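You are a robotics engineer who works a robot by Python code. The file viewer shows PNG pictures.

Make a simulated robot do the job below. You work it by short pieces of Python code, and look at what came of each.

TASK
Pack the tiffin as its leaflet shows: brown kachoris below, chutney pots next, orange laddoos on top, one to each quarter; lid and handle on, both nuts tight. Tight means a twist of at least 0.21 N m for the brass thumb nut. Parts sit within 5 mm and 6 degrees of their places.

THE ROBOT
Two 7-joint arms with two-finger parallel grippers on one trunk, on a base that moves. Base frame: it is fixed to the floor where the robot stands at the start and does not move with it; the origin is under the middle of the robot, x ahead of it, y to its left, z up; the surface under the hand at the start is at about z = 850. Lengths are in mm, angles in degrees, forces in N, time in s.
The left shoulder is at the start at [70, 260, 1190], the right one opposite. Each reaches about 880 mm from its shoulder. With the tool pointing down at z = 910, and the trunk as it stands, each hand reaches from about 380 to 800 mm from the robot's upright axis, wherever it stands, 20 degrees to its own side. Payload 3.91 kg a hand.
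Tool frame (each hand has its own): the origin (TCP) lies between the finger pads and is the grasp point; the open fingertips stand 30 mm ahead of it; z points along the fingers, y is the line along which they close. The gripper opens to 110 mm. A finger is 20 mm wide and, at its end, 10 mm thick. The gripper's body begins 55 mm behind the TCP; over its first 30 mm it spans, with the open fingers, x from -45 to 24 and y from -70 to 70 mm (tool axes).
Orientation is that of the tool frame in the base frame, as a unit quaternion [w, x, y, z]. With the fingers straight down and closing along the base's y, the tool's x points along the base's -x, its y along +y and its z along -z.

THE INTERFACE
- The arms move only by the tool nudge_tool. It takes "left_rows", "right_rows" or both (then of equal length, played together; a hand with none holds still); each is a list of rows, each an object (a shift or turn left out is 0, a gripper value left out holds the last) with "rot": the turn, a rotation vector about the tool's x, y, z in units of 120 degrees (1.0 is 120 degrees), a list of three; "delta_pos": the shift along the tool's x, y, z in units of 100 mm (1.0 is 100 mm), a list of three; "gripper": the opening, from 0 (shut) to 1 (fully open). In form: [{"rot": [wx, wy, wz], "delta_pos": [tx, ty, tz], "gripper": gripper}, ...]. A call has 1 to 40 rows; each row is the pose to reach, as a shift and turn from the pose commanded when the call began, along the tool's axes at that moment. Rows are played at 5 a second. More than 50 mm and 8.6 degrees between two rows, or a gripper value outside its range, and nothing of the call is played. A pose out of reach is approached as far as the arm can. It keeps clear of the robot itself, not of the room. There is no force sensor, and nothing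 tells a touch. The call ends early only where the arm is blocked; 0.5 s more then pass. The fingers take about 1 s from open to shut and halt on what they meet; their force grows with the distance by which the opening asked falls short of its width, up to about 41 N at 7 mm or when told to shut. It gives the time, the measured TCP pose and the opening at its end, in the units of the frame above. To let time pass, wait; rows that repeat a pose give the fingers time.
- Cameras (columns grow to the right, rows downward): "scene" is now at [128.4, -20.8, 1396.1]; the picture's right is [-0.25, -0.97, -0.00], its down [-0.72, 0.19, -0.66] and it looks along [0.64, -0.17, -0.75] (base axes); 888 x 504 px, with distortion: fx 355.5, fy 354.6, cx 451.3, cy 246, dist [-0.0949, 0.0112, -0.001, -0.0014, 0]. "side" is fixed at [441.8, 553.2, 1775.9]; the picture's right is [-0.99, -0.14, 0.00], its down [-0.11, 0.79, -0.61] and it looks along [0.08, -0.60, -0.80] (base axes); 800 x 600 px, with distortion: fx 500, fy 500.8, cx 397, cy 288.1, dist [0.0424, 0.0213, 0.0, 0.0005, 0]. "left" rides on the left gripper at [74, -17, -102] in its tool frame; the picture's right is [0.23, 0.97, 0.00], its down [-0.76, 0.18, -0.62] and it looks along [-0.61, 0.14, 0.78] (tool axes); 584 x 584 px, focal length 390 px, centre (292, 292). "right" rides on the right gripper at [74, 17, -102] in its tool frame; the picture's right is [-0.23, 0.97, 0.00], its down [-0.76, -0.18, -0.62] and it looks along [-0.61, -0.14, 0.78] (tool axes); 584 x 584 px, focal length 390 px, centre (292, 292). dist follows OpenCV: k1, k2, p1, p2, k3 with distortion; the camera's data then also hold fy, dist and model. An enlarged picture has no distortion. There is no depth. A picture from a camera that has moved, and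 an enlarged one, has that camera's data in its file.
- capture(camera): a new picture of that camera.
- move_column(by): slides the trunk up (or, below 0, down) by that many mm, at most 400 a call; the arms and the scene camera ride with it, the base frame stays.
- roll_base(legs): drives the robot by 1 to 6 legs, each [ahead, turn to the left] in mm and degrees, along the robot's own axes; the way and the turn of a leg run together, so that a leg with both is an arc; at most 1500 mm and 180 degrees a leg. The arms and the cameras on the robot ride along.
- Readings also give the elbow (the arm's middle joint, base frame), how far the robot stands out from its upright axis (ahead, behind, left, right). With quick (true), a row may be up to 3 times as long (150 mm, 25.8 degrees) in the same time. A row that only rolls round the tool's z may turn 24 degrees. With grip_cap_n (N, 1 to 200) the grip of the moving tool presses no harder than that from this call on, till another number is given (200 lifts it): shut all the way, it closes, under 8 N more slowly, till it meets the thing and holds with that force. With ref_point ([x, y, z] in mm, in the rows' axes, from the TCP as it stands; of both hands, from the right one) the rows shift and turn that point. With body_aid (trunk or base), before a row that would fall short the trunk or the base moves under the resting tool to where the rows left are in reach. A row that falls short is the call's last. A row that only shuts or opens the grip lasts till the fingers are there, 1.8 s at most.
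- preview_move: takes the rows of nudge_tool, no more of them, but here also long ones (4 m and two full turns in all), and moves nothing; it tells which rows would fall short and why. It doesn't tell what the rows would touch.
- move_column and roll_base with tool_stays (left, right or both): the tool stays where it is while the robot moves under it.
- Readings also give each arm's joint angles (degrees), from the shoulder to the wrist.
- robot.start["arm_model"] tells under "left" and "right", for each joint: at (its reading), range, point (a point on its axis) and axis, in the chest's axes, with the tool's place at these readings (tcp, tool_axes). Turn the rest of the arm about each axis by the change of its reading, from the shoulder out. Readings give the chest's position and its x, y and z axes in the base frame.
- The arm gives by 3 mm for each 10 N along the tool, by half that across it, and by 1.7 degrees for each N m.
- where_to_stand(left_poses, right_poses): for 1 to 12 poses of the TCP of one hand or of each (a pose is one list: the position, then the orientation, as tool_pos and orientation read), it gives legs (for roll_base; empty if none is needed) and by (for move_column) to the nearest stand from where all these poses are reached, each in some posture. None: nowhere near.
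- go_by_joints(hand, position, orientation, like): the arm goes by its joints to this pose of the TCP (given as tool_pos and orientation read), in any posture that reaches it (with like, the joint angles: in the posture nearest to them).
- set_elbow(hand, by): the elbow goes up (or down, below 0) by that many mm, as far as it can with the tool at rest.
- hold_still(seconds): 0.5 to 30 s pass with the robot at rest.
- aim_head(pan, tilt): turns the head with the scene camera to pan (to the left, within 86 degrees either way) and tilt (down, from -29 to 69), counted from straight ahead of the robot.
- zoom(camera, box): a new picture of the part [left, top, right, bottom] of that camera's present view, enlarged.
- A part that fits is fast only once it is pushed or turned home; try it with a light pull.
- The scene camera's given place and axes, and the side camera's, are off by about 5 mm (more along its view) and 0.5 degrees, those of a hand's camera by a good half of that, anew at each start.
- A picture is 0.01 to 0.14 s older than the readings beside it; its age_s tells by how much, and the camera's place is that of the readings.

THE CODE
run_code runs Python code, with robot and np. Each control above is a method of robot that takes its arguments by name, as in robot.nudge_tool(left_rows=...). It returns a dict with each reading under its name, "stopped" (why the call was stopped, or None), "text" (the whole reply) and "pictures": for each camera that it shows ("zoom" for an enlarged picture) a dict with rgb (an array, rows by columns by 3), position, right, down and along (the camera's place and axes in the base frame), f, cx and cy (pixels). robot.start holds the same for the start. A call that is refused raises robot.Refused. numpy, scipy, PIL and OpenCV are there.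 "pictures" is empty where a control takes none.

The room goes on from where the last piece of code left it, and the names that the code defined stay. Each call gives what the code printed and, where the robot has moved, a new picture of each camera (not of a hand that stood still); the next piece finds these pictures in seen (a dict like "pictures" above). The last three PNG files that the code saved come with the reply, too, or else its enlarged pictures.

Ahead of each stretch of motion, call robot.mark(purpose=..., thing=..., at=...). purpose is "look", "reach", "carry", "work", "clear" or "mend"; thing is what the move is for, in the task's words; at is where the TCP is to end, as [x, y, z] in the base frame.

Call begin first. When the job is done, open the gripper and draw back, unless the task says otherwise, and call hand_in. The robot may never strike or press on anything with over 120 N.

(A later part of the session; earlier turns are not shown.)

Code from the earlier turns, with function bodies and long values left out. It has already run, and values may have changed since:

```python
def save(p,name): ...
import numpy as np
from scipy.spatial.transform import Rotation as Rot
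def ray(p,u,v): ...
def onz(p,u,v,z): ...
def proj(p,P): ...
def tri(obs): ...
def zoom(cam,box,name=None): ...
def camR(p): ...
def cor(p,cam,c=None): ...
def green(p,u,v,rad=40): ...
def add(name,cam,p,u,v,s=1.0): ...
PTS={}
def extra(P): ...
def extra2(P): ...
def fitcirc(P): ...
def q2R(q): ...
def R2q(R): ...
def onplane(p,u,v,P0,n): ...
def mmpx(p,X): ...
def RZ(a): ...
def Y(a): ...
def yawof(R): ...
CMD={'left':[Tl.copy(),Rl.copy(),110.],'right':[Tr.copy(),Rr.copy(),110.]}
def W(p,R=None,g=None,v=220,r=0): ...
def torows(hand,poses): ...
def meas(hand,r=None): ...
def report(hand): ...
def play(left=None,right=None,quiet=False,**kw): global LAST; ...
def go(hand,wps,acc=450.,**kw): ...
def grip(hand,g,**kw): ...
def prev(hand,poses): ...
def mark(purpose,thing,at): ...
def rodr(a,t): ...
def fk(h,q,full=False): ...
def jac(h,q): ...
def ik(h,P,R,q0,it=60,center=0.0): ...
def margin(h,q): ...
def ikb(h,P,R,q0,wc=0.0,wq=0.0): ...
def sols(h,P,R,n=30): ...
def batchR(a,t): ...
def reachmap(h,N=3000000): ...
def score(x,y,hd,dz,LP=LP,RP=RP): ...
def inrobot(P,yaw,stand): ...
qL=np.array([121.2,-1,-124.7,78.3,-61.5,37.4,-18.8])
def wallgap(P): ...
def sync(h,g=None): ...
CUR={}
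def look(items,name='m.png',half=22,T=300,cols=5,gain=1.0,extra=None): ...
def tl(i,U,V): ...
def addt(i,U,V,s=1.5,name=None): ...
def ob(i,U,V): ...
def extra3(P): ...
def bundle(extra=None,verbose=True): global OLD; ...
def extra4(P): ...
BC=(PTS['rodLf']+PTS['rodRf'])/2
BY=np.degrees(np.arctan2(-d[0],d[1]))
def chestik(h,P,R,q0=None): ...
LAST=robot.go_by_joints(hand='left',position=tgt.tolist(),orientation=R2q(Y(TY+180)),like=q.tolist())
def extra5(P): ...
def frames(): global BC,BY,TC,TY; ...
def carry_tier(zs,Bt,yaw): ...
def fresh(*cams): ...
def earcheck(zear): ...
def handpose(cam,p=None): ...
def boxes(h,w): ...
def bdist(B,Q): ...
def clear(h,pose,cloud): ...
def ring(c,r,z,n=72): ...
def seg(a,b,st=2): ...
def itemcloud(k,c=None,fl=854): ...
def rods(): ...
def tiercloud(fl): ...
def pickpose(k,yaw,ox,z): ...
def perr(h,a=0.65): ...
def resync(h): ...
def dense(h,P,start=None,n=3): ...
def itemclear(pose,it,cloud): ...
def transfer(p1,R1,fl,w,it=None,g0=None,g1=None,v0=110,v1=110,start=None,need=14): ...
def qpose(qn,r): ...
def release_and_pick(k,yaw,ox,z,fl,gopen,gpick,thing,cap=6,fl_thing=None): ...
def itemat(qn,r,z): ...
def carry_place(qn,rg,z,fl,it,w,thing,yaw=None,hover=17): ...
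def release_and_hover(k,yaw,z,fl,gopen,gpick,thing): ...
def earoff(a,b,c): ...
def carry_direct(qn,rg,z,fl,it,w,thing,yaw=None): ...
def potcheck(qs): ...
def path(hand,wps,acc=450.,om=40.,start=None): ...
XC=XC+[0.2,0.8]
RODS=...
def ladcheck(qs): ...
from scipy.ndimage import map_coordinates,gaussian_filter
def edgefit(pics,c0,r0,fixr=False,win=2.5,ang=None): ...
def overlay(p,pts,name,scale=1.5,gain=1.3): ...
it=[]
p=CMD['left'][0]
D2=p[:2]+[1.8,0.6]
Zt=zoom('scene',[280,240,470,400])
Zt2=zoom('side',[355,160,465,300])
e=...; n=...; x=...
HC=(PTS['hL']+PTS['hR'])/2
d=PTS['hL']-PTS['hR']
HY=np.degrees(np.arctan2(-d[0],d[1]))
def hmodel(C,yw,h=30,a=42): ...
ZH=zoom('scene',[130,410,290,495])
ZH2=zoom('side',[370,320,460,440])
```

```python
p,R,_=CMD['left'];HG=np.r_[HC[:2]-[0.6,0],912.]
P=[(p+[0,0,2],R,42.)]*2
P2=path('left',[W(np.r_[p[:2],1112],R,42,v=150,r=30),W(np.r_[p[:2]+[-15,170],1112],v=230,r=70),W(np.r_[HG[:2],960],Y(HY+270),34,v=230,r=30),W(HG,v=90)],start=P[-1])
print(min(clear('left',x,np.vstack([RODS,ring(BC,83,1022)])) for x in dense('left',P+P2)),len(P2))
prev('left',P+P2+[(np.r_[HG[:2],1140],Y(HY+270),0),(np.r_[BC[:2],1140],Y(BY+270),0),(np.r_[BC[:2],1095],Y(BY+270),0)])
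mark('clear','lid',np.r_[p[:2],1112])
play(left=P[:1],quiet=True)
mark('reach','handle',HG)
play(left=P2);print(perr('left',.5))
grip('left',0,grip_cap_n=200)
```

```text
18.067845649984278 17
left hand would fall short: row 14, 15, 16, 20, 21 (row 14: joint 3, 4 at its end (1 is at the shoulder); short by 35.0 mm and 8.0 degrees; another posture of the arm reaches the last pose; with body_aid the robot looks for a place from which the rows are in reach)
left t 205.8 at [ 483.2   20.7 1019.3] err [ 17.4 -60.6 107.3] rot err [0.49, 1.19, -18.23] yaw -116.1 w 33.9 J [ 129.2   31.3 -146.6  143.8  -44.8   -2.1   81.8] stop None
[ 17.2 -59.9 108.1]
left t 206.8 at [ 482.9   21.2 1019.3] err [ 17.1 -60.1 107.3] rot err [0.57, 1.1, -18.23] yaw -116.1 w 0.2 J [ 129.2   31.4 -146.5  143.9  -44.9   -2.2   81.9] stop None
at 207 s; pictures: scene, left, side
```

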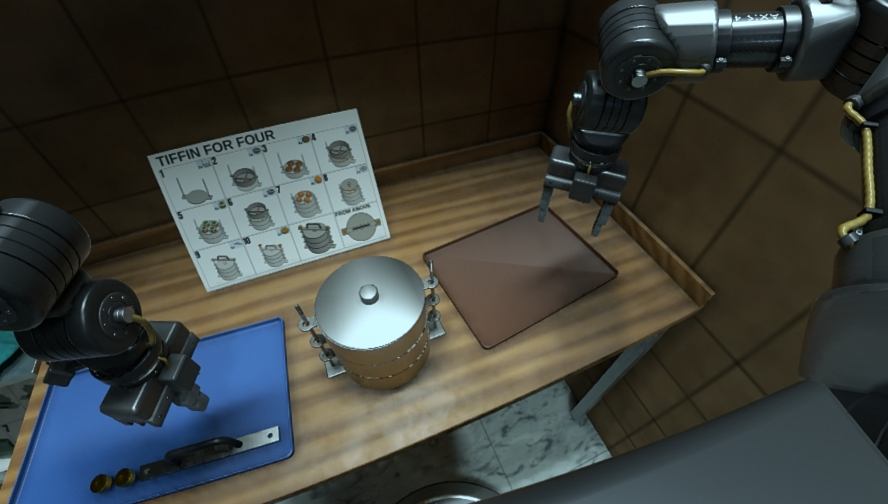

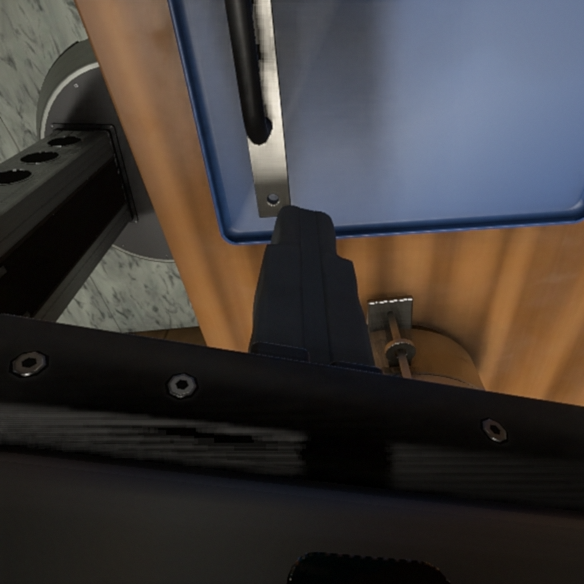

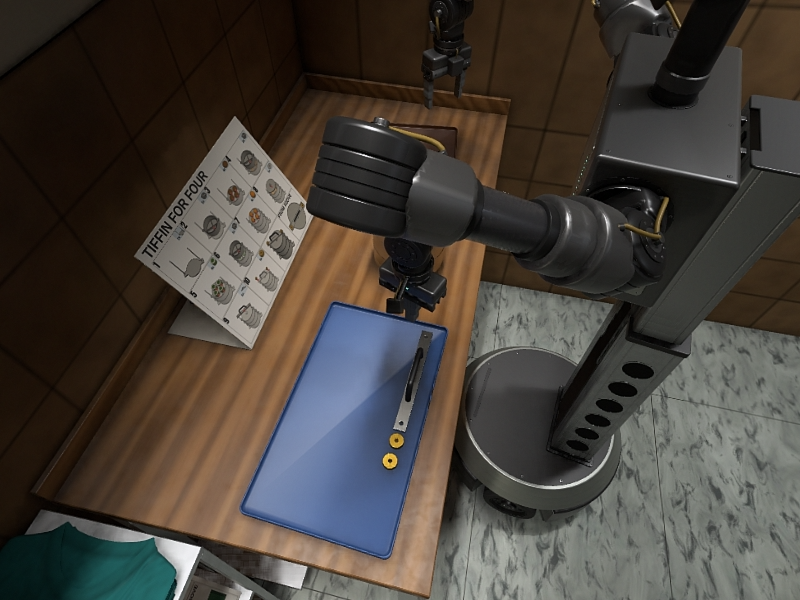

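```python
print(LAST['text'])
fresh('left');p,R=handpose('left');pm,Rm=meas('left');CMD['left']=[(p+pm)/2,Rm,0.];print(CMD['left'][0],yawof(R),yawof(Rm))
def prev(hand,poses,hard=True):
    P=list(poses)
    if len(P)>40: P=[P[int(i)] for i in np.round(np.linspace(0,len(P)-1,40))]
    t=robot.preview_move(**{hand+'_rows':torows(hand,P)})['text'];print(t)
    ok='every row is in reach' in t
    if hard and not ok: raise RuntimeError('out of reach')
    return ok
_play=play
def play(left=None,right=None,**kw):
    r=_play(left,right,**kw)
    if 'short' in r['text']: print(r['text']);raise RuntimeError('fell short')
    return r
for dz in (0,50,90):
    print(dz,[(chestik('left',np.array(P)-[0,0,dz],Y(yw))[1:]) for P,yw in [((466,81,912),262),((466,81,950),262),((500,30,1000),262),((520,-40,1135),265),((519,-247,1140),265),((484,216,887),262),((484,216,930),262),((527,-147,1080),200),((512,-347,1080),200),((512,-347,1110),200)]])
print(chestik('left',(466,81,912),Y(262)))
```

```text
time_s: 206.8
left_tool_pos: [482.9, 21.2, 1019.3]
left_orientation: [-0.01, 0.849, 0.529, -0.004]
left_gripper_width: 0.2
left_joint angles: [129.2, 31.4, -146.5, 143.9, -44.9, -2.2, 81.9]
left_elbow: [515.6, 178.0, 1455.7]
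right_tool_pos: [478.0, -588.6, 1085.4]
right_orientation: [-0.002, 0.91, -0.415, 0.0]
right_gripper_width: 79.9
right_joint angles: [121.7, 41.8, -121.8, 113.2, -71.7, 17.7, 13.3]
right_elbow: [289.8, -725.0, 1406.1]
left joints allow a turn about the tool's z of: [250.0, -90.0]
trunk travel left (down, up): [-775.0, 165.0]
robot x, y, heading: [82.3, -163.9, -13.6]
stands out: [561.0, 284.0, 522.0, 571.0]
chest position: [81.5, -168.2, 1263.9]
chest axes: [[0.9714, -0.2374, -0.0002], [0.2374, 0.9714, -0.0004], [0.0003, 0.0003, 1.0]]
head pan, tilt: [-14.7, 48.3]
[ 482.7   21.9 1020.2] -116.09294042744912 -116.14479063710512
0 [(np.float64(0.1), 3), (np.float64(1.9), 0), (np.float64(0.1), 3), (np.float64(0.0), 10), (np.float64(0.0), 25), (np.float64(0.0), 17), (np.float64(0.1), 10), (np.float64(0.0), 21), (np.float64(0.0), 11), (np.float64(0.0), 11)]
50 [(np.float64(0.1), 10), (np.float64(0.1), 5), (np.float64(0.1), 6), (np.float64(0.1), 9), (np.float64(0.0), 25), (np.float64(0.0), 23), (np.float64(0.0), 17), (np.float64(0.0), 21), (np.float64(0.0), 10), (np.float64(0.0), 11)]
90 [(np.float64(0.0), 16), (np.float64(0.1), 10), (np.float64(0.0), 10), (np.float64(0.1), 9), (np.float64(0.0), 24), (np.float64(0.0), 28), (np.float64(0.0), 22), (np.float64(0.0), 23), (np.float64(0.1), 10), (np.float64(0.0), 10)]
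(array([  97.2,   52.8, -127.7,  140.9,  -65.2,  -21.1,   87.6]), np.float64(0.1), 3)
at 207 s; pictures: none, as the robot has not moved
```

```python
mark('mend','handle',CMD['left'][0])
LAST=robot.move_column(by=100,tool_stays='both');print(LAST['text'])
fresh()
for h in ('left','right'):
    p,R=handpose(h);pm,Rm=meas(h);CMD[h]=[(p+pm)/2,Rot.from_matrix([R,Rm]).mean().as_matrix(),CMD[h][2]]
P2=path('left',[W(np.r_[HG[:2],952],Y(HY+270),36,v=150,r=25),W(HG,v=80)])
print([round(x[2]) for x in P2])
prev('left',P2+[(np.r_[HG[:2],940],Y(HY+270),0),(np.array([510,30,1040]),Y(HY+270),0),(np.array([530,-20,1140]),Y(HY+270),0),(np.r_[BC[:2],1140],Y(BY+270),0),(np.r_[BC[:2],1095],Y(BY+270),0)],hard=False)
```

```text
time_s: 208.9
left_tool_pos: [483.3, 20.6, 1019.0]
left_orientation: [-0.01, 0.849, 0.529, -0.004]
left_gripper_width: 0.2
left_joint angles: [109.8, 31.0, -146.6, 136.8, -44.5, -16.5, 77.2]
left_elbow: [563.0, 164.7, 1453.4]
right_tool_pos: [479.4, -590.6, 1084.9]
right_orientation: [-0.002, 0.91, -0.415, -0.001]
right_gripper_width: 79.9
right_joint angles: [109.7, 41.2, -125.0, 111.5, -64.2, 6.2, 12.6]
right_elbow: [314.8, -730.5, 1448.5]
trunk travel left (down, up): [-875.0, 65.0]
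robot x, y, heading: [82.3, -163.9, -13.6]
stands out: [561.0, 284.0, 520.0, 570.0]
chest position: [80.8, -168.8, 1362.6]
chest axes: [[0.9714, -0.2374, -0.0002], [0.2374, 0.9714, 0.0], [0.0001, -0.0001, 1.0]]
head pan, tilt: [-14.7, 48.3]
[0, 13, 25, 36, 36, 36, 36]
every row is in reach
at 209 s; pictures: scene, side
```

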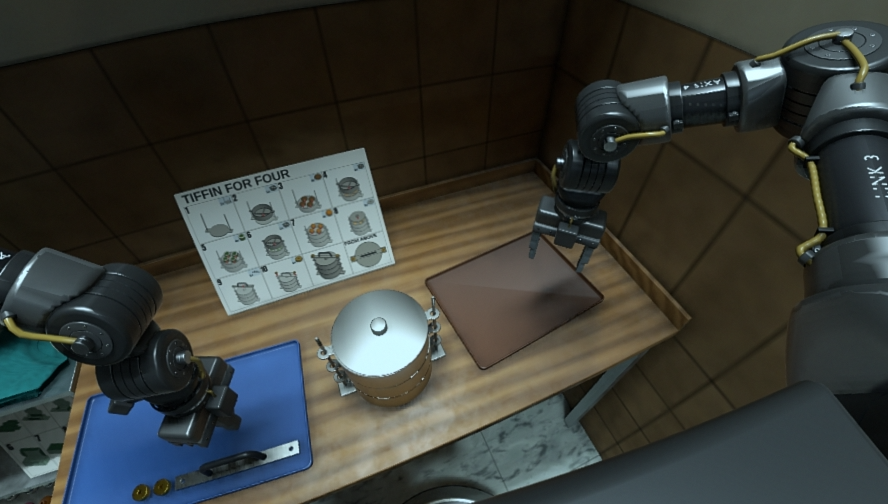

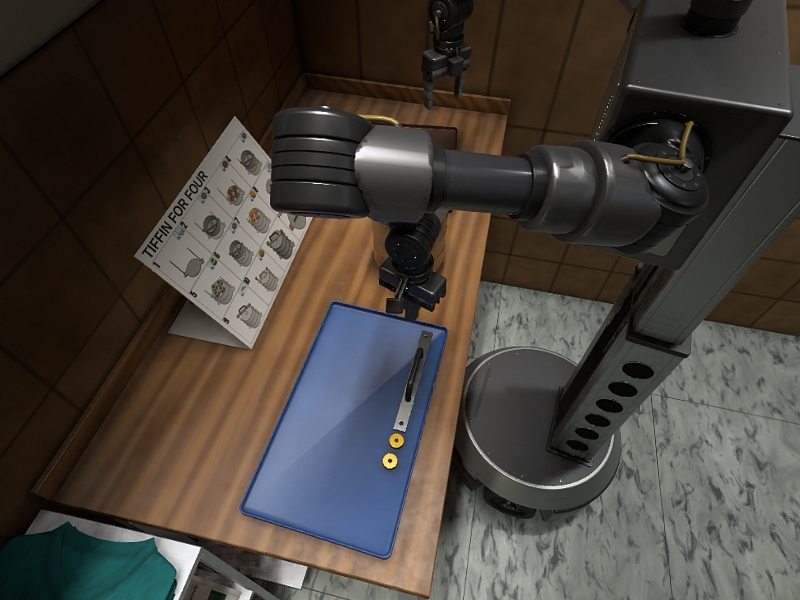

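```python
mark('reach','handle',HG)
play(left=P2);print(perr('left',.5));fresh();p,R=handpose('left');print(np.degrees(Rot.from_matrix(R@CMD['left'][1].T).as_rotvec()).round(2).tolist())
overlay(cor(CUR['left'],'left'),hmodel(HC,HY,39.5,48),'a.png',gain=1.8)
```

```text
left t 210.7 at [464.3  80.1 911.5] err [-1.5 -1.2 -0.5] rot err [-0.15, 0.17, -0.36] yaw -98.3 w 36.0 J [  76.9   52.8 -122.8  126.7  -56.9  -30.9   72.3] stop None
[-1.3 -0.7 -0.1]
[-0.38, 0.12, -0.23]
at 211 s; pictures: scene, left, side, a.png
```

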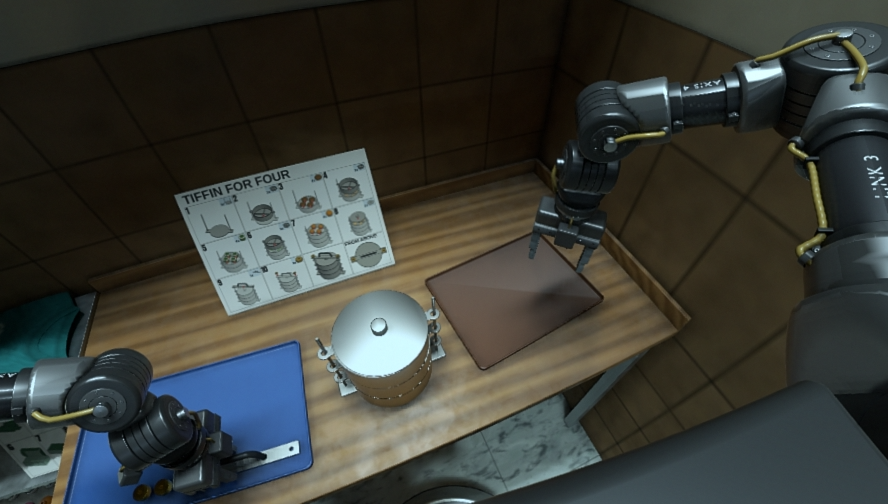

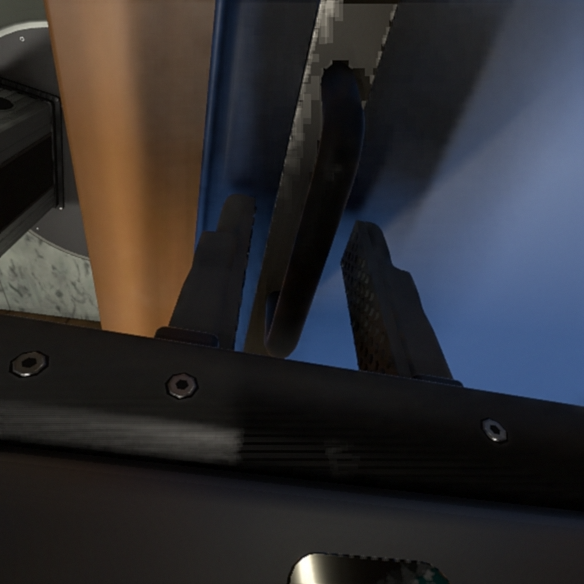

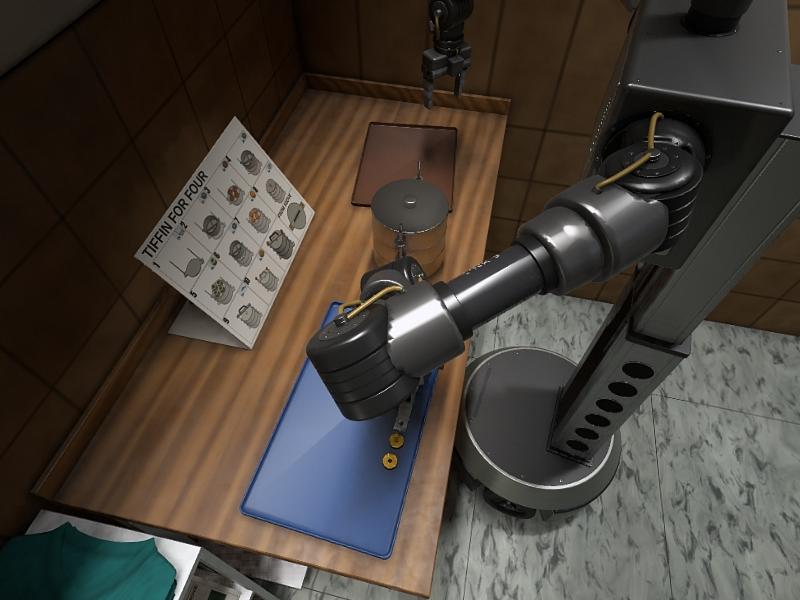

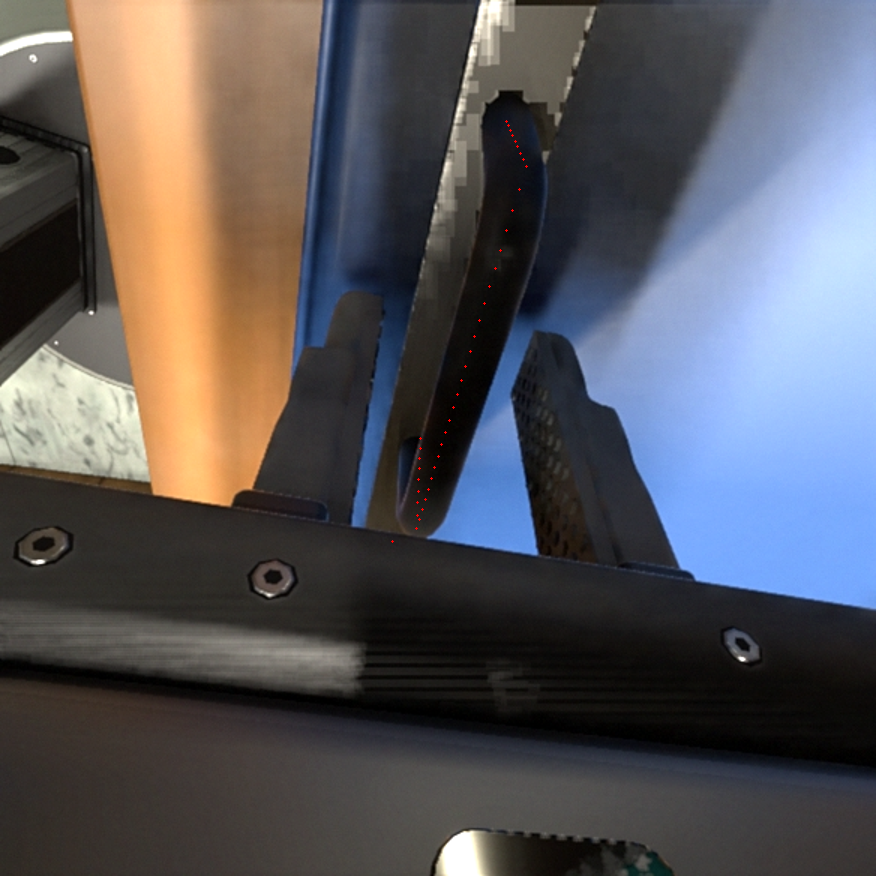

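```python
p,R,_=CMD['left'];p2=p+[2.2,0.3,0];R2=RZ(0.25)@R
mark('reach','handle',p2)
play(left=[(p2,R2,20.),(p2,R2,20.)],quiet=True)
grip('left',0,grip_cap_n=200);assert 8<LAST['left_gripper_width']<14
H0=np.array([BC[0]+1.0,BC[1]-0.3]);RH=Y(BY+270.25)
P=path('left',[W(np.r_[p2[:2],935],R2,v=90,r=15),W([505,62,1030],v=200,r=50),W([535,20,1142],v=200,r=40),W(np.r_[H0,1142],RH,v=200,r=12),W(np.r_[H0,1124.5],v=60)],acc=350)
def barclear(x,cloud):
    p,R,_=x;return bdist(np.array([[(-112,-13,51),(112,13,58)]],float),(cloud-p)@R).min()
CL=np.vstack([RODS,ring(BC,83,1022),ring(BC,14,1038,12)])
print(min(barclear(x,CL) for x in dense('left',P)[:-9]),len(P))
prev('left',P)
mark('carry','handle',np.r_[H0,1095])
play(left=P);fresh('left','scene','side')
earcheck(1124.5-51.3)
```

```text
left t 211.8 at [466.7  80.3 911.5] err [-1.3 -1.3 -0.5] rot err [-0.24, 0.1, -0.03] yaw -97.7 w 10.8 J [  77.    52.9 -122.8  126.4  -56.9  -30.6   72.5] stop None
23.0 17
every row is in reach
left t 215.7 at [ 518.4 -246.6 1125.9] err [-1.8  0.6  1.4] rot err [-0.33, -0.15, -0.15] yaw -94.1 w 10.8 J [ 106.7    3.5 -107.5  108.   -69.2   10.6  113.4] stop None
at 216 s; pictures: scene, left, side, m.png
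```

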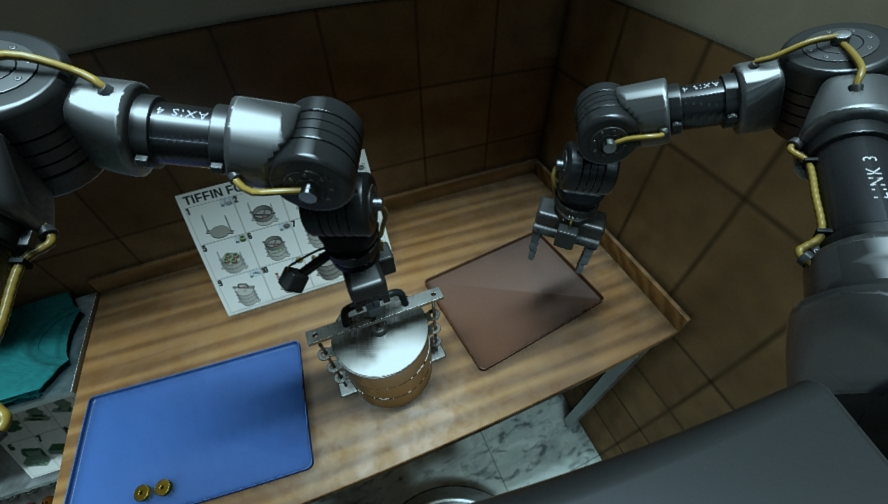

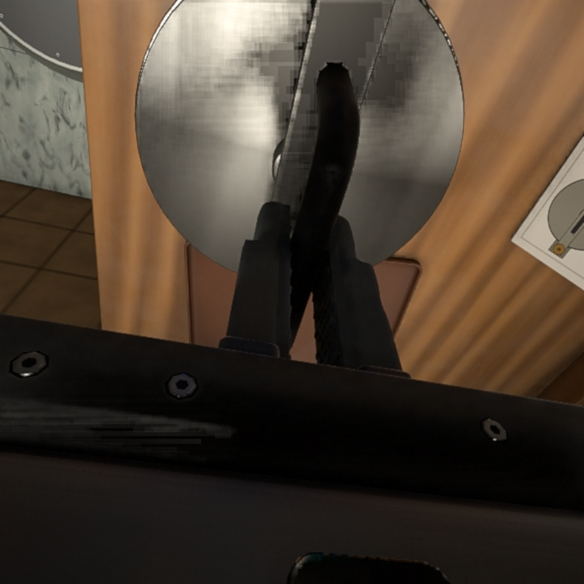

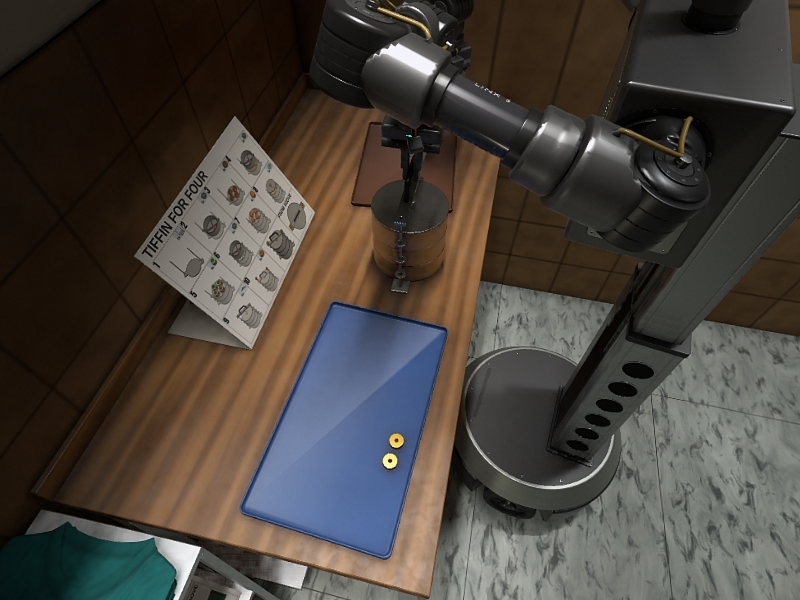

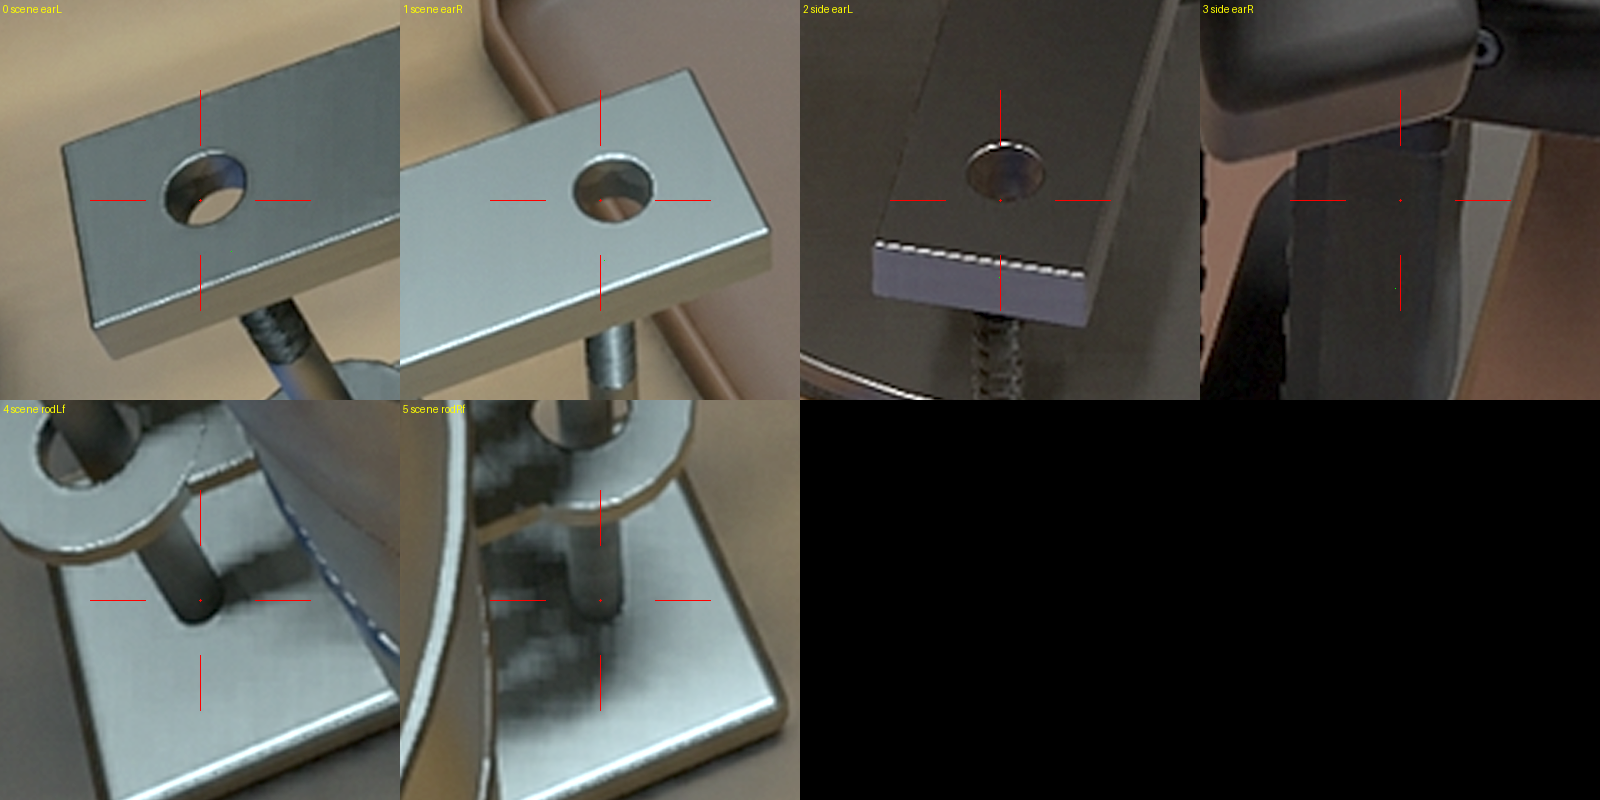

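```python
c,yw=earoff((206,188),(1006,171),(613.5,188));print(c-BC,yw-BY)
H1=CMD['left'][0][:2]+(BC[:2]+[0,0.2]-c[:2]);R2=RZ(np.clip(BY-yw,-.5,.5)*.7)@CMD['left'][1]
zs=1124.5-(c[2]-1044.3)-1.3;print(H1,zs)
mark('carry','handle',np.r_[H1,zs])
go('left',[W(np.r_[H1,1121.5],R2,v=15,r=1),W(np.r_[H1,1108],v=18),W(np.r_[H1,zs],v=25)])
print(perr('left',.5));fresh('left','scene','side')
earcheck(1044.3)
```

```text
[ 526.  -148.6 1076.2] [0.19, 0.19] [-0.6 -1.4 15.1] [-1.1 -1.2 15.1] 199.8116075793046
[-0.9 -1.3 15.1] -0.15669272704182458
[ 521.1 -245.7] 1091.3114801904817
left t 217.9 at [ 519.4 -246.4 1096.2] err [-1.7 -0.7  4.9] rot err [-0.5, -0.31, -0.33] yaw -94.2 w 10.8 J [ 104.2    3.  -110.2  107.2  -67.2    7.5  112.8] stop None
[-1.7 -0.8  5.6]
at 218 s; pictures: scene, left, side, m.png
```

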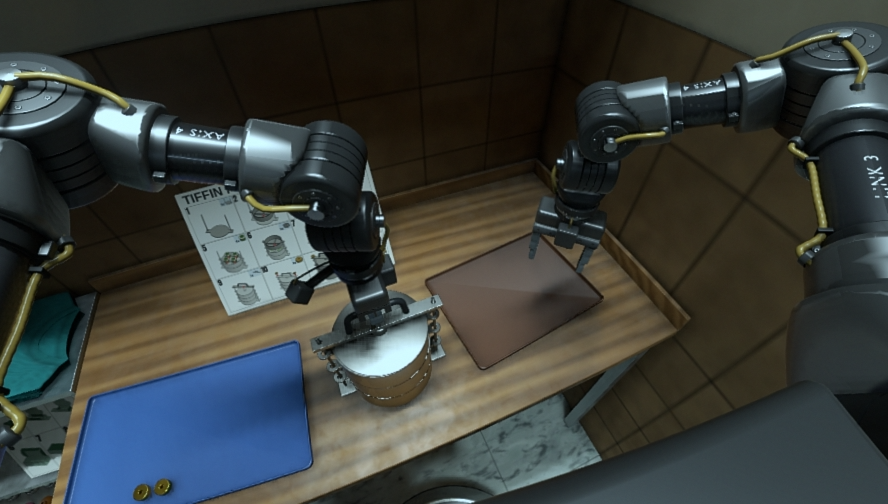

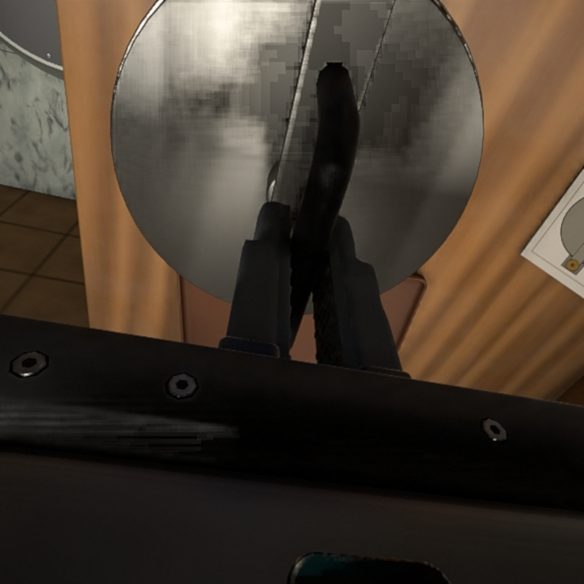

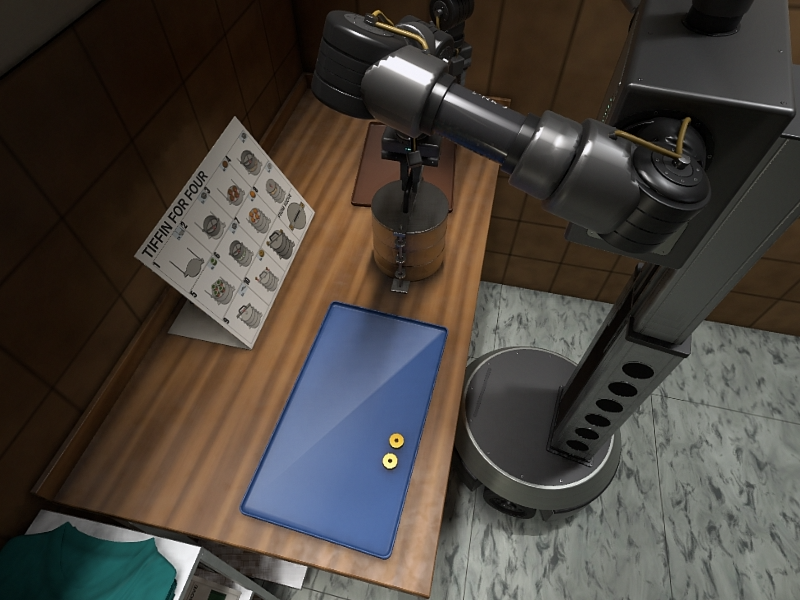

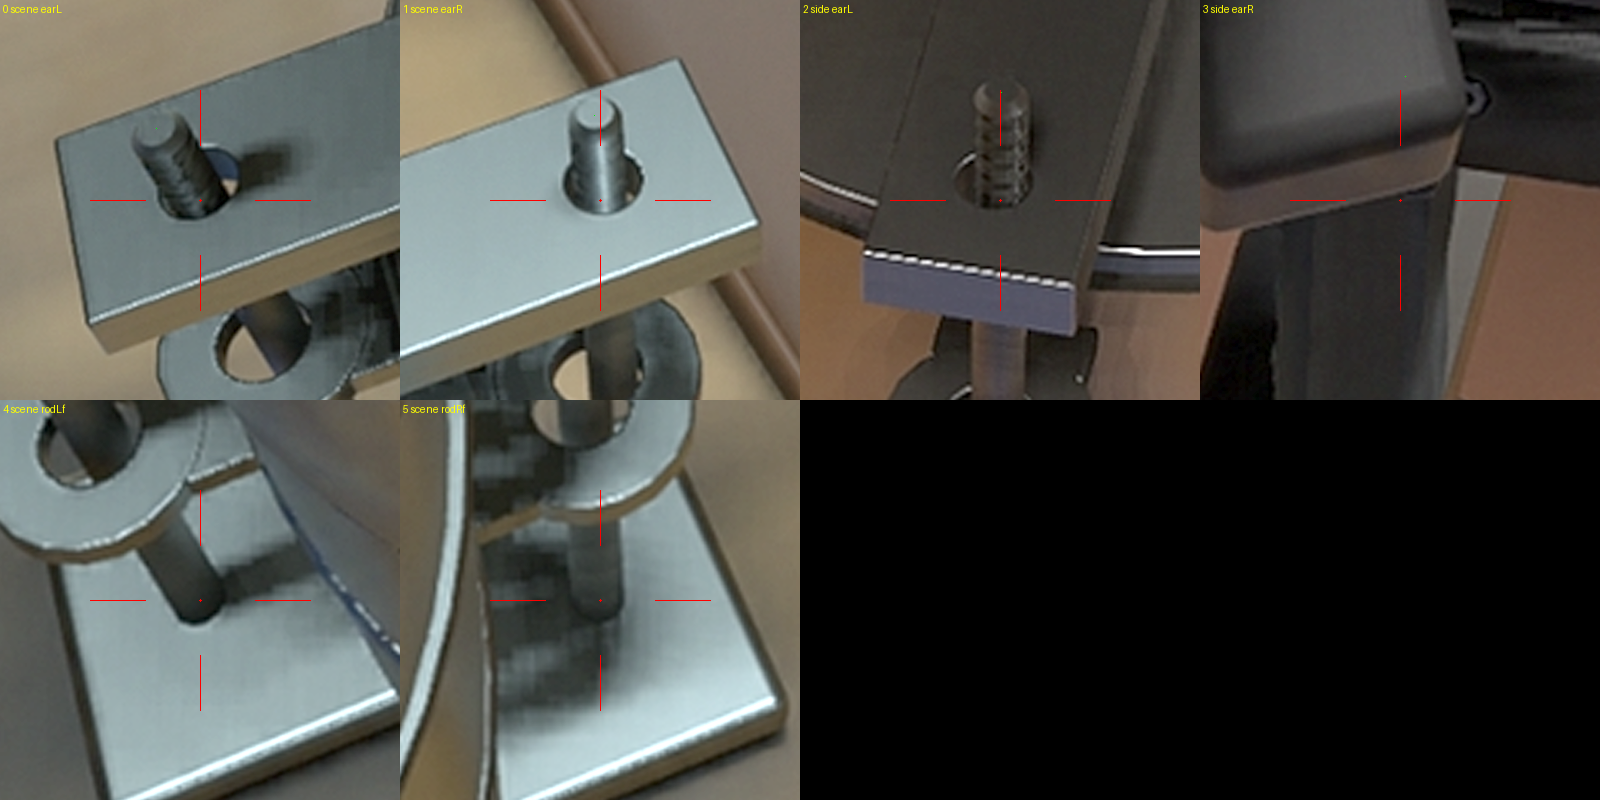

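```python
def nutphase(p,C):
    a=np.radians(np.arange(0,360,1.));g=gaussian_filter(p['rgb'].astype(float),(.7,.7,0));out=[]
    for t in a:
        rr=np.linspace(11.5,16,91);U=proj(p,np.c_[C[0]+rr*np.cos(t),C[1]+rr*np.sin(t),np.full(91,C[2])])
        v=map_coordinates(g[...,0],[U[:,1],U[:,0]],order=1);out.append(rr[np.gradient(v).argmin()])
    out=np.array(out);c=(out*np.exp(12j*a)).mean();c1=(out*np.exp(1j*a)).mean()*2
    return round(np.degrees(np.angle(c))/12%30,1),round(abs(c)*2,2),round(out.mean(),2),np.round([c1.real,c1.imag],2)
ZN=zoom('side',[360,415,440,485],'a.png')
for n in ('n1','n2'): print(n,PTS[n],'vertex angle',nutphase(cor(ZN,'side'),PTS[n]))
CMD['left'][0]=CMD['left'][0]+[-1.5,-0.6,0.6];CMD['left'][1]=Rot.from_rotvec(np.radians([-0.28,0.03,-0.2])).as_matrix()@CMD['left'][1]
for yw in (270,300,320):
    print(yw,chestik('left',np.r_[PTS['n1'][:2],887],Y(yw),np.r_[qL[:6],80]),chestik('left',np.r_[PTS['rodLt'][:2],1090],Y(yw),np.r_[qL[:6],140]),chestik('left',np.r_[PTS['rodRt'][:2],1090],Y(yw),np.r_[qL[:6],140]))
```

```text
n1 [484.4 216.4 866.1] vertex angle (np.float64(27.7), np.float64(0.18), np.float64(13.12), array([-0. , -0.1]))
n2 [490.6 255.  866.1] vertex angle (np.float64(22.3), np.float64(0.17), np.float64(13.09), array([ 0.1, -0.2]))
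270 (array([  60.5,   74.4, -104.8,  113.6,  -51.7,  -23.2,   45.9]), np.float64(0.0), 30) (array([ 109.9,   14.5, -121.1,  120.5,  -58.4,    4.3,  115.6]), np.float64(0.0), 23) (array([ 105.2,  -13. , -114.1,   87.2,  -63.1,   16.1,  114.6]), np.float64(0.0), 10)
300 (array([  60.5,   74.4, -104.8,  113.6,  -51.7,  -23.2,   75.9]), np.float64(0.0), 30) (array([ 109.6,   14.7, -120.6,  120.5,  -58.9,    4.2,  145.6]), np.float64(0.0), 23) (array([ 104.7,  -12.8, -113.5,   87. ,  -63.9,   15.7,  144.2]), np.float64(0.0), 10)
320 (array([  60.5,   74.4, -104.8,  113.6,  -51.7,  -23.2,   95.9]), np.float64(0.0), 30) (array([ 106.8,   16.1, -116.3,  120.3,  -63.6,    3.6,  164.9]), np.float64(0.1), 7) (array([ 101.6,  -11.8, -108.9,   85.8,  -69.6,   12.9,  161.8]), np.float64(0.1), 10)
at 218 s; pictures: a.png
```

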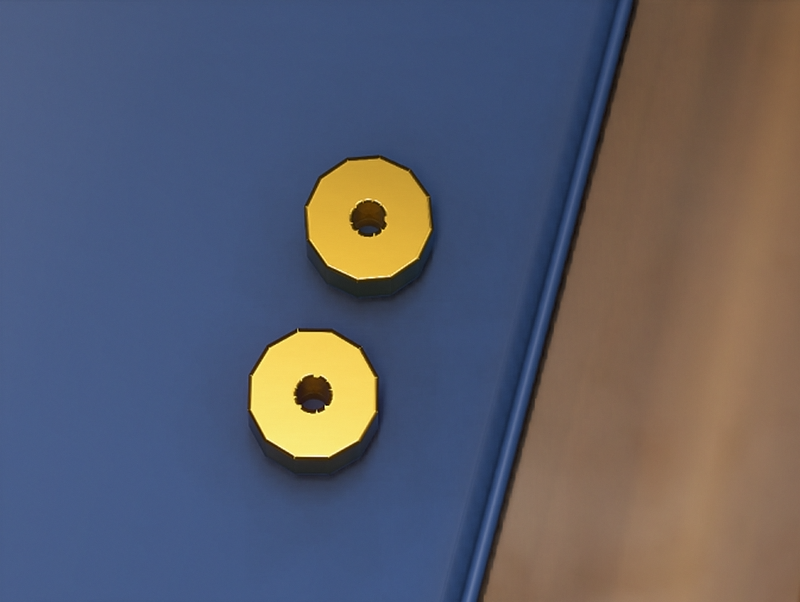

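```python
p,R,_=CMD['left'];N1=PTS['n1'][:2]
P=[(p+[0,0,3],R,26.)]
P2=path('left',[W(np.r_[p[:2],1145],R,26,v=130,r=20),W([545,-60,1140],v=230,r=60),W([520,130,1000],v=230,r=60),W(np.r_[N1,925],Y(282.7),42,v=200)],start=P[-1])
def handlecloud():
    C=np.r_[BC[:2],1046.5];u=RZ(BY)@[1,0,0];h=hmodel(C,BY,39.5,50)[:-2]
    return np.vstack([h+d for d in (6*u,-6*u,[0,0,6],[0,6,0],[0,-6,0])]+[seg(C+RZ(BY)@[s,-112,0],C+RZ(BY)@[s,112,0],4) for s in (-12.5,0,12.5)])
CL=np.vstack([RODS,ring(BC,83,1022),handlecloud()])
print([round(clear('left',x,CL)) for x in P2])
prev('left',P+P2+[(np.r_[N1,886.5],Y(282.7),40)])
mark('clear','handle',np.r_[p[:2],1145])
play(left=P,quiet=True)
mark('reach','brass thumb nut',np.r_[N1,886.5])
play(left=P2);print(perr('left',.5));fresh()
p,R=handpose('left');print(np.degrees(Rot.from_matrix(R@CMD['left'][1].T).as_rotvec()).round(2).tolist())
look([('left','n1'),('left','n2'),('scene','rodLt'),('scene','rodRt'),('side','rodLt'),('side','rodRt')],T=400,cols=3,gain=1.3)
```

```text
[7, 14, 25, 23, 48, 62, 88, 114, 142, 160, 187, 218, 248, 277, 297, 304]
every row is in reach
left t 222.4 at [482.9 215.9 925.3] err [-1.5 -0.5  0.3] rot err [0.34, -0.13, -0.04] yaw -77.3 w 41.6 J [  81.    76.1 -123.   120.   -53.4  -21.7   63.9] stop None
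[-1.5 -0.6  0.1]
[0.35, 0.01, 0.07]
at 222 s; pictures: scene, left, side, m.png
```

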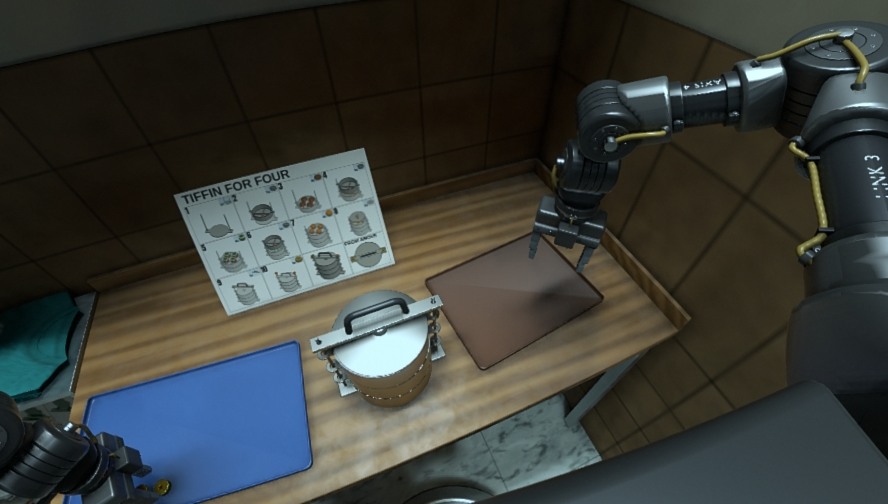

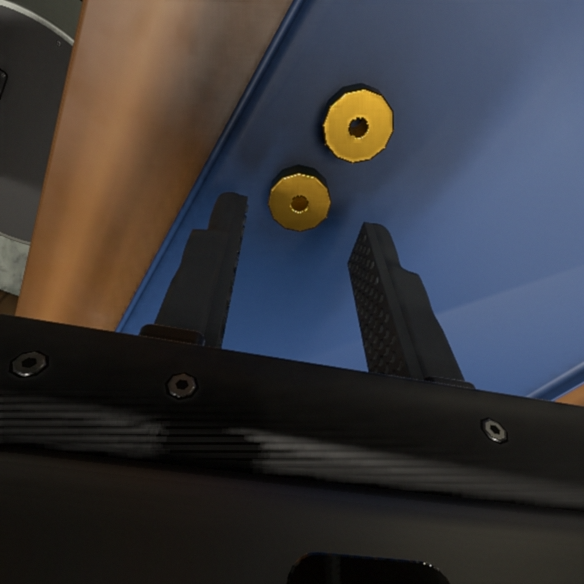

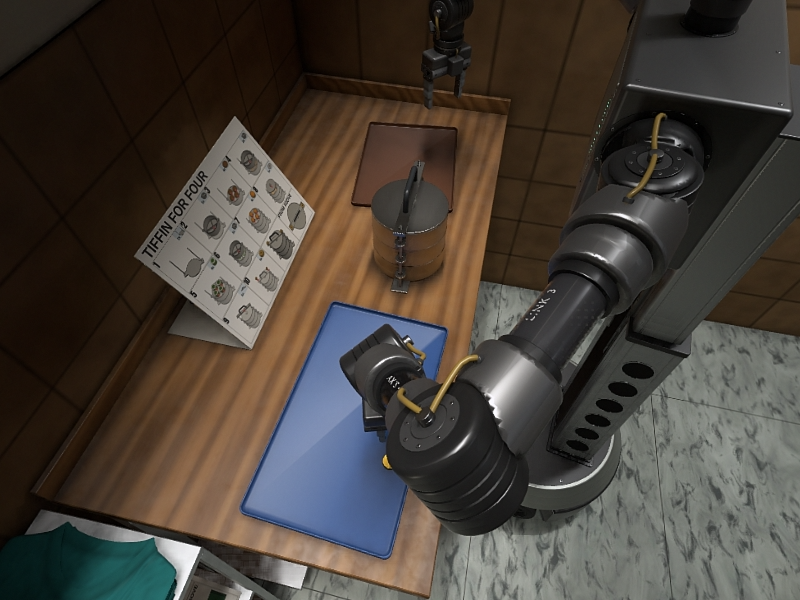

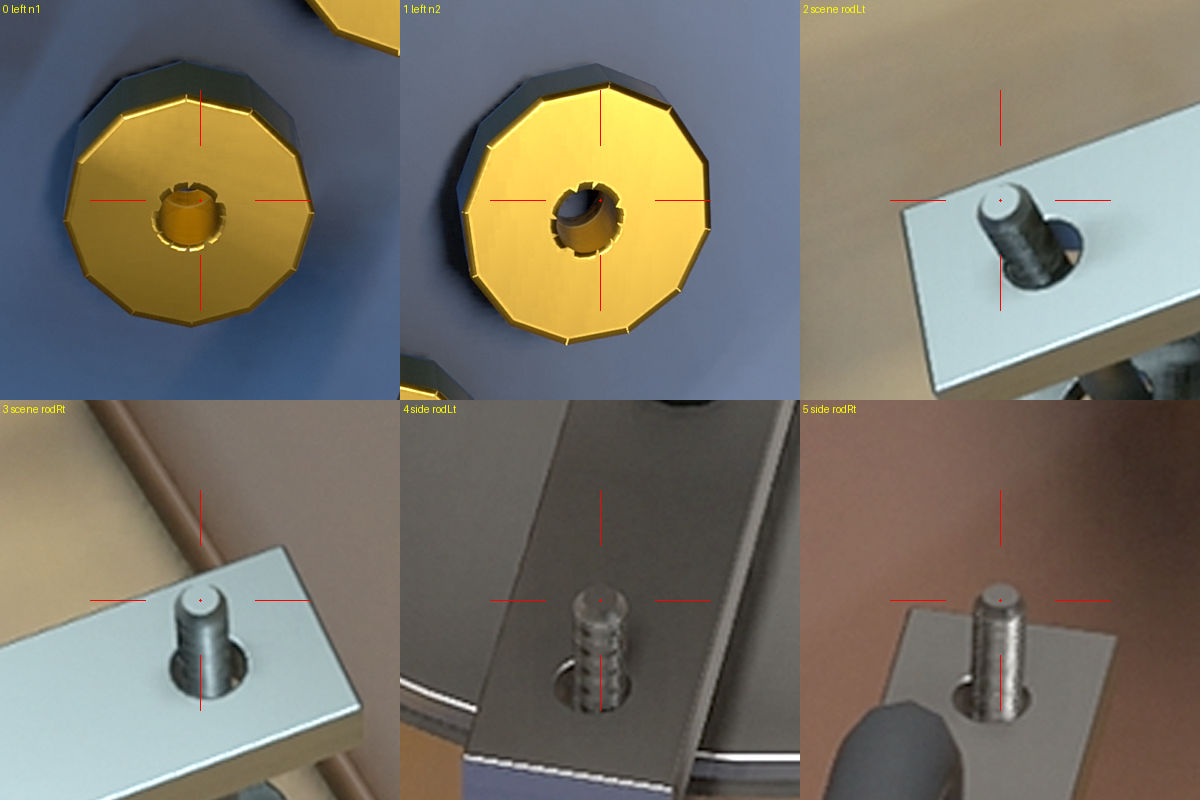

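```python
X=onz(*ob(0,189,217),866.1);p,R=handpose('left');print(X,X-p,R.T@(X-p))
dv=(X-p)[:2]*0.8
tgt=np.r_[CMD['left'][0][:2]+dv,886.5]
mark('reach','brass thumb nut',tgt)
go('left',[W(tgt+[0,0,20],v=80,r=8),W(tgt,v=60)])
grip('left',0,grip_cap_n=20)
fresh('left');p,R=handpose('left');print(p)
look([('left','nut',np.r_[p[:2],p[2]-20.4])],T=500,gain=1.3)
```

```text
[484.2 214.1 866.1] [  1.2  -1.6 -58.9] [-2.2  0.7 58.9]
left t 223.7 at [484.1 216.8 886.1] err [-1.3  1.7 -0.4] rot err [0.25, -0.05, 0.05] yaw -77.2 w 41.6 J [  74.7   72.6 -123.7  114.4  -45.9  -22.6   60.7] stop None
left t 224.9 at [484.1 216.3 886.4] err [-1.3  1.2 -0.1] rot err [0.25, -0.05, 0.05] yaw -77.2 w 26.0 J [  74.7   72.5 -123.6  114.5  -46.1  -22.6   60.8] stop None
[484.4 215.7 887.9]
at 225 s; pictures: scene, left, side, m.png
```

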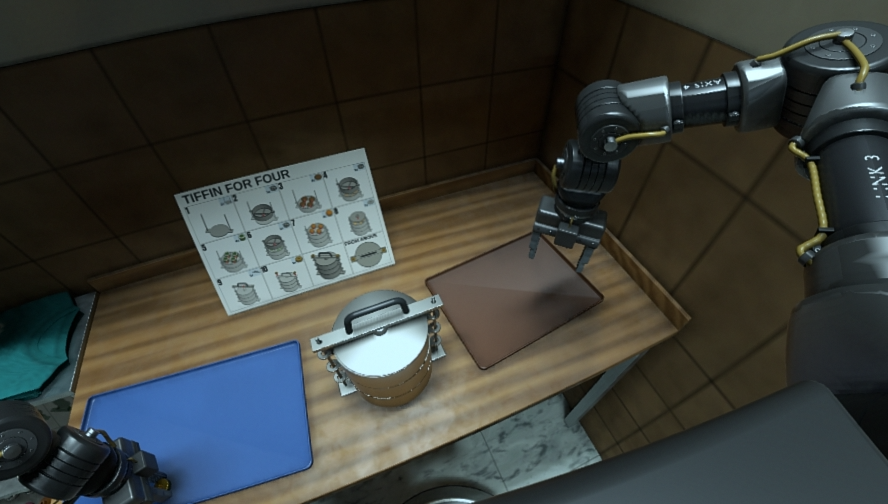

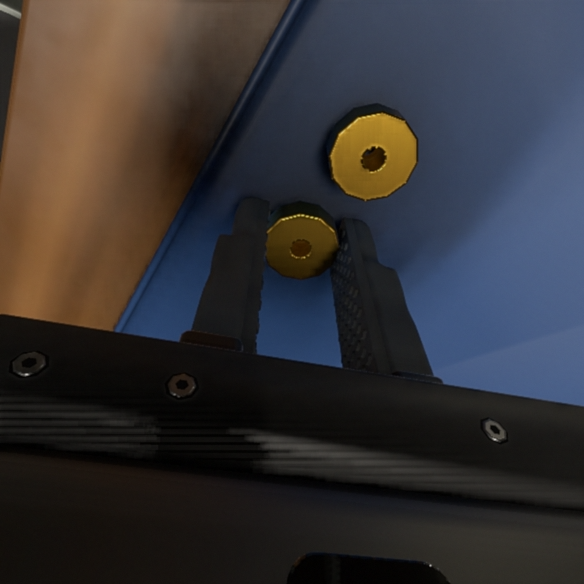

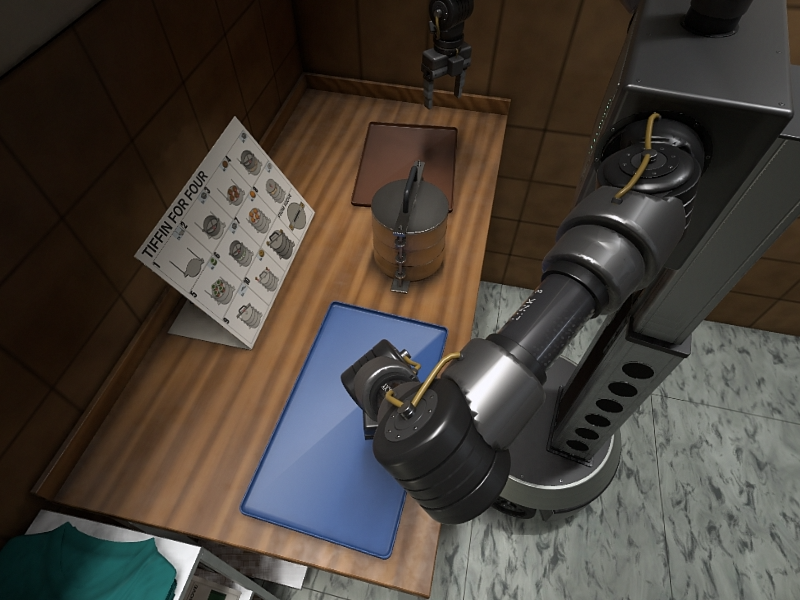

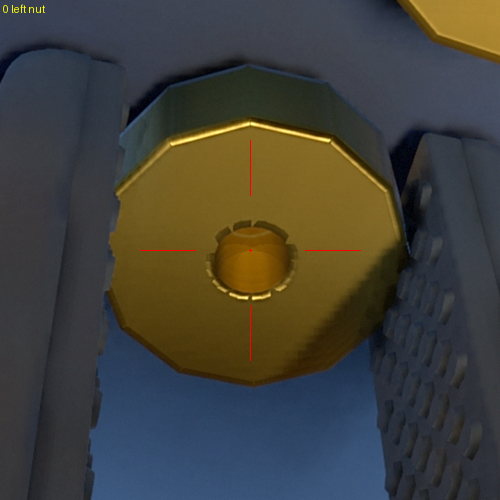

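```python
NO=np.array([-1.2,0,0])
def nutpose(xy,z,yaw): R=Y(yaw);return np.r_[np.array(xy)-(R@NO)[:2],z],R
RL=PTS['rodLt'][:2].copy();RR_=PTS['rodRt'][:2].copy()
h,Rh=nutpose(RL,1104,312)
p=CMD['left'][0]
P=path('left',[W(np.r_[p[:2],915],CMD['left'][1],v=110,r=20),W([535,90,1020],v=230,r=60),W([545,-50,1128],v=230,r=50),W(np.r_[h[:2],1128],Rh,v=200,r=15),W(h,v=70)])
print([round(clear('left',x,CL)) for x in P])
prev('left',P+[(h-[0,0,25],Y(312-a),0) for a in range(0,321,40)])
mark('carry','brass thumb nut',np.r_[h[:2],1092])
play(left=P);print(perr('left',.5));fresh()
p,R=handpose('left');print(np.degrees(Rot.from_matrix(R@CMD['left'][1].T).as_rotvec()).round(2).tolist())
nt=np.r_[RL,1104-20.6]
look([('left','nut',p+R@[-1.2,0,20.6]),('scene','nut',nt),('side','nut',nt)],T=500,half=28,gain=1.4,extra=[PTS['rodLt'],np.r_[RL,1046.5]])
```

```text
[305, 298, 275, 241, 207, 175, 150, 132, 113, 85, 58, 38, 33, 21, 13]
left hand would fall short: row 22, 23, 24 (row 22: joint 5, 7 at its end (1 is at the shoulder); short by 2.0 mm and 102.0 degrees; another posture of the arm reaches the last pose; with body_aid the robot looks for a place from which the rows are in reach)
Traceback (most recent call last):
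  File "code80", line 9, in <module>
    prev('left',P+[(h-[0,0,25],Y(312-a),0) for a in range(0,321,40)])
    ~~~~^^^^^^^^^^^^^^^^^^^^^^^^^^^^^^^^^^^^^^^^^^^^^^^^^^^^^^^^^^^^^
  File "code72", line 9, in prev
    if hard and not ok: raise RuntimeError('out of reach')
                        ^^^^^^^^^^^^^^^^^^^^^^^^^^^^^^^^^^
RuntimeError: out of reach
at 225 s; pictures: scene, side
```

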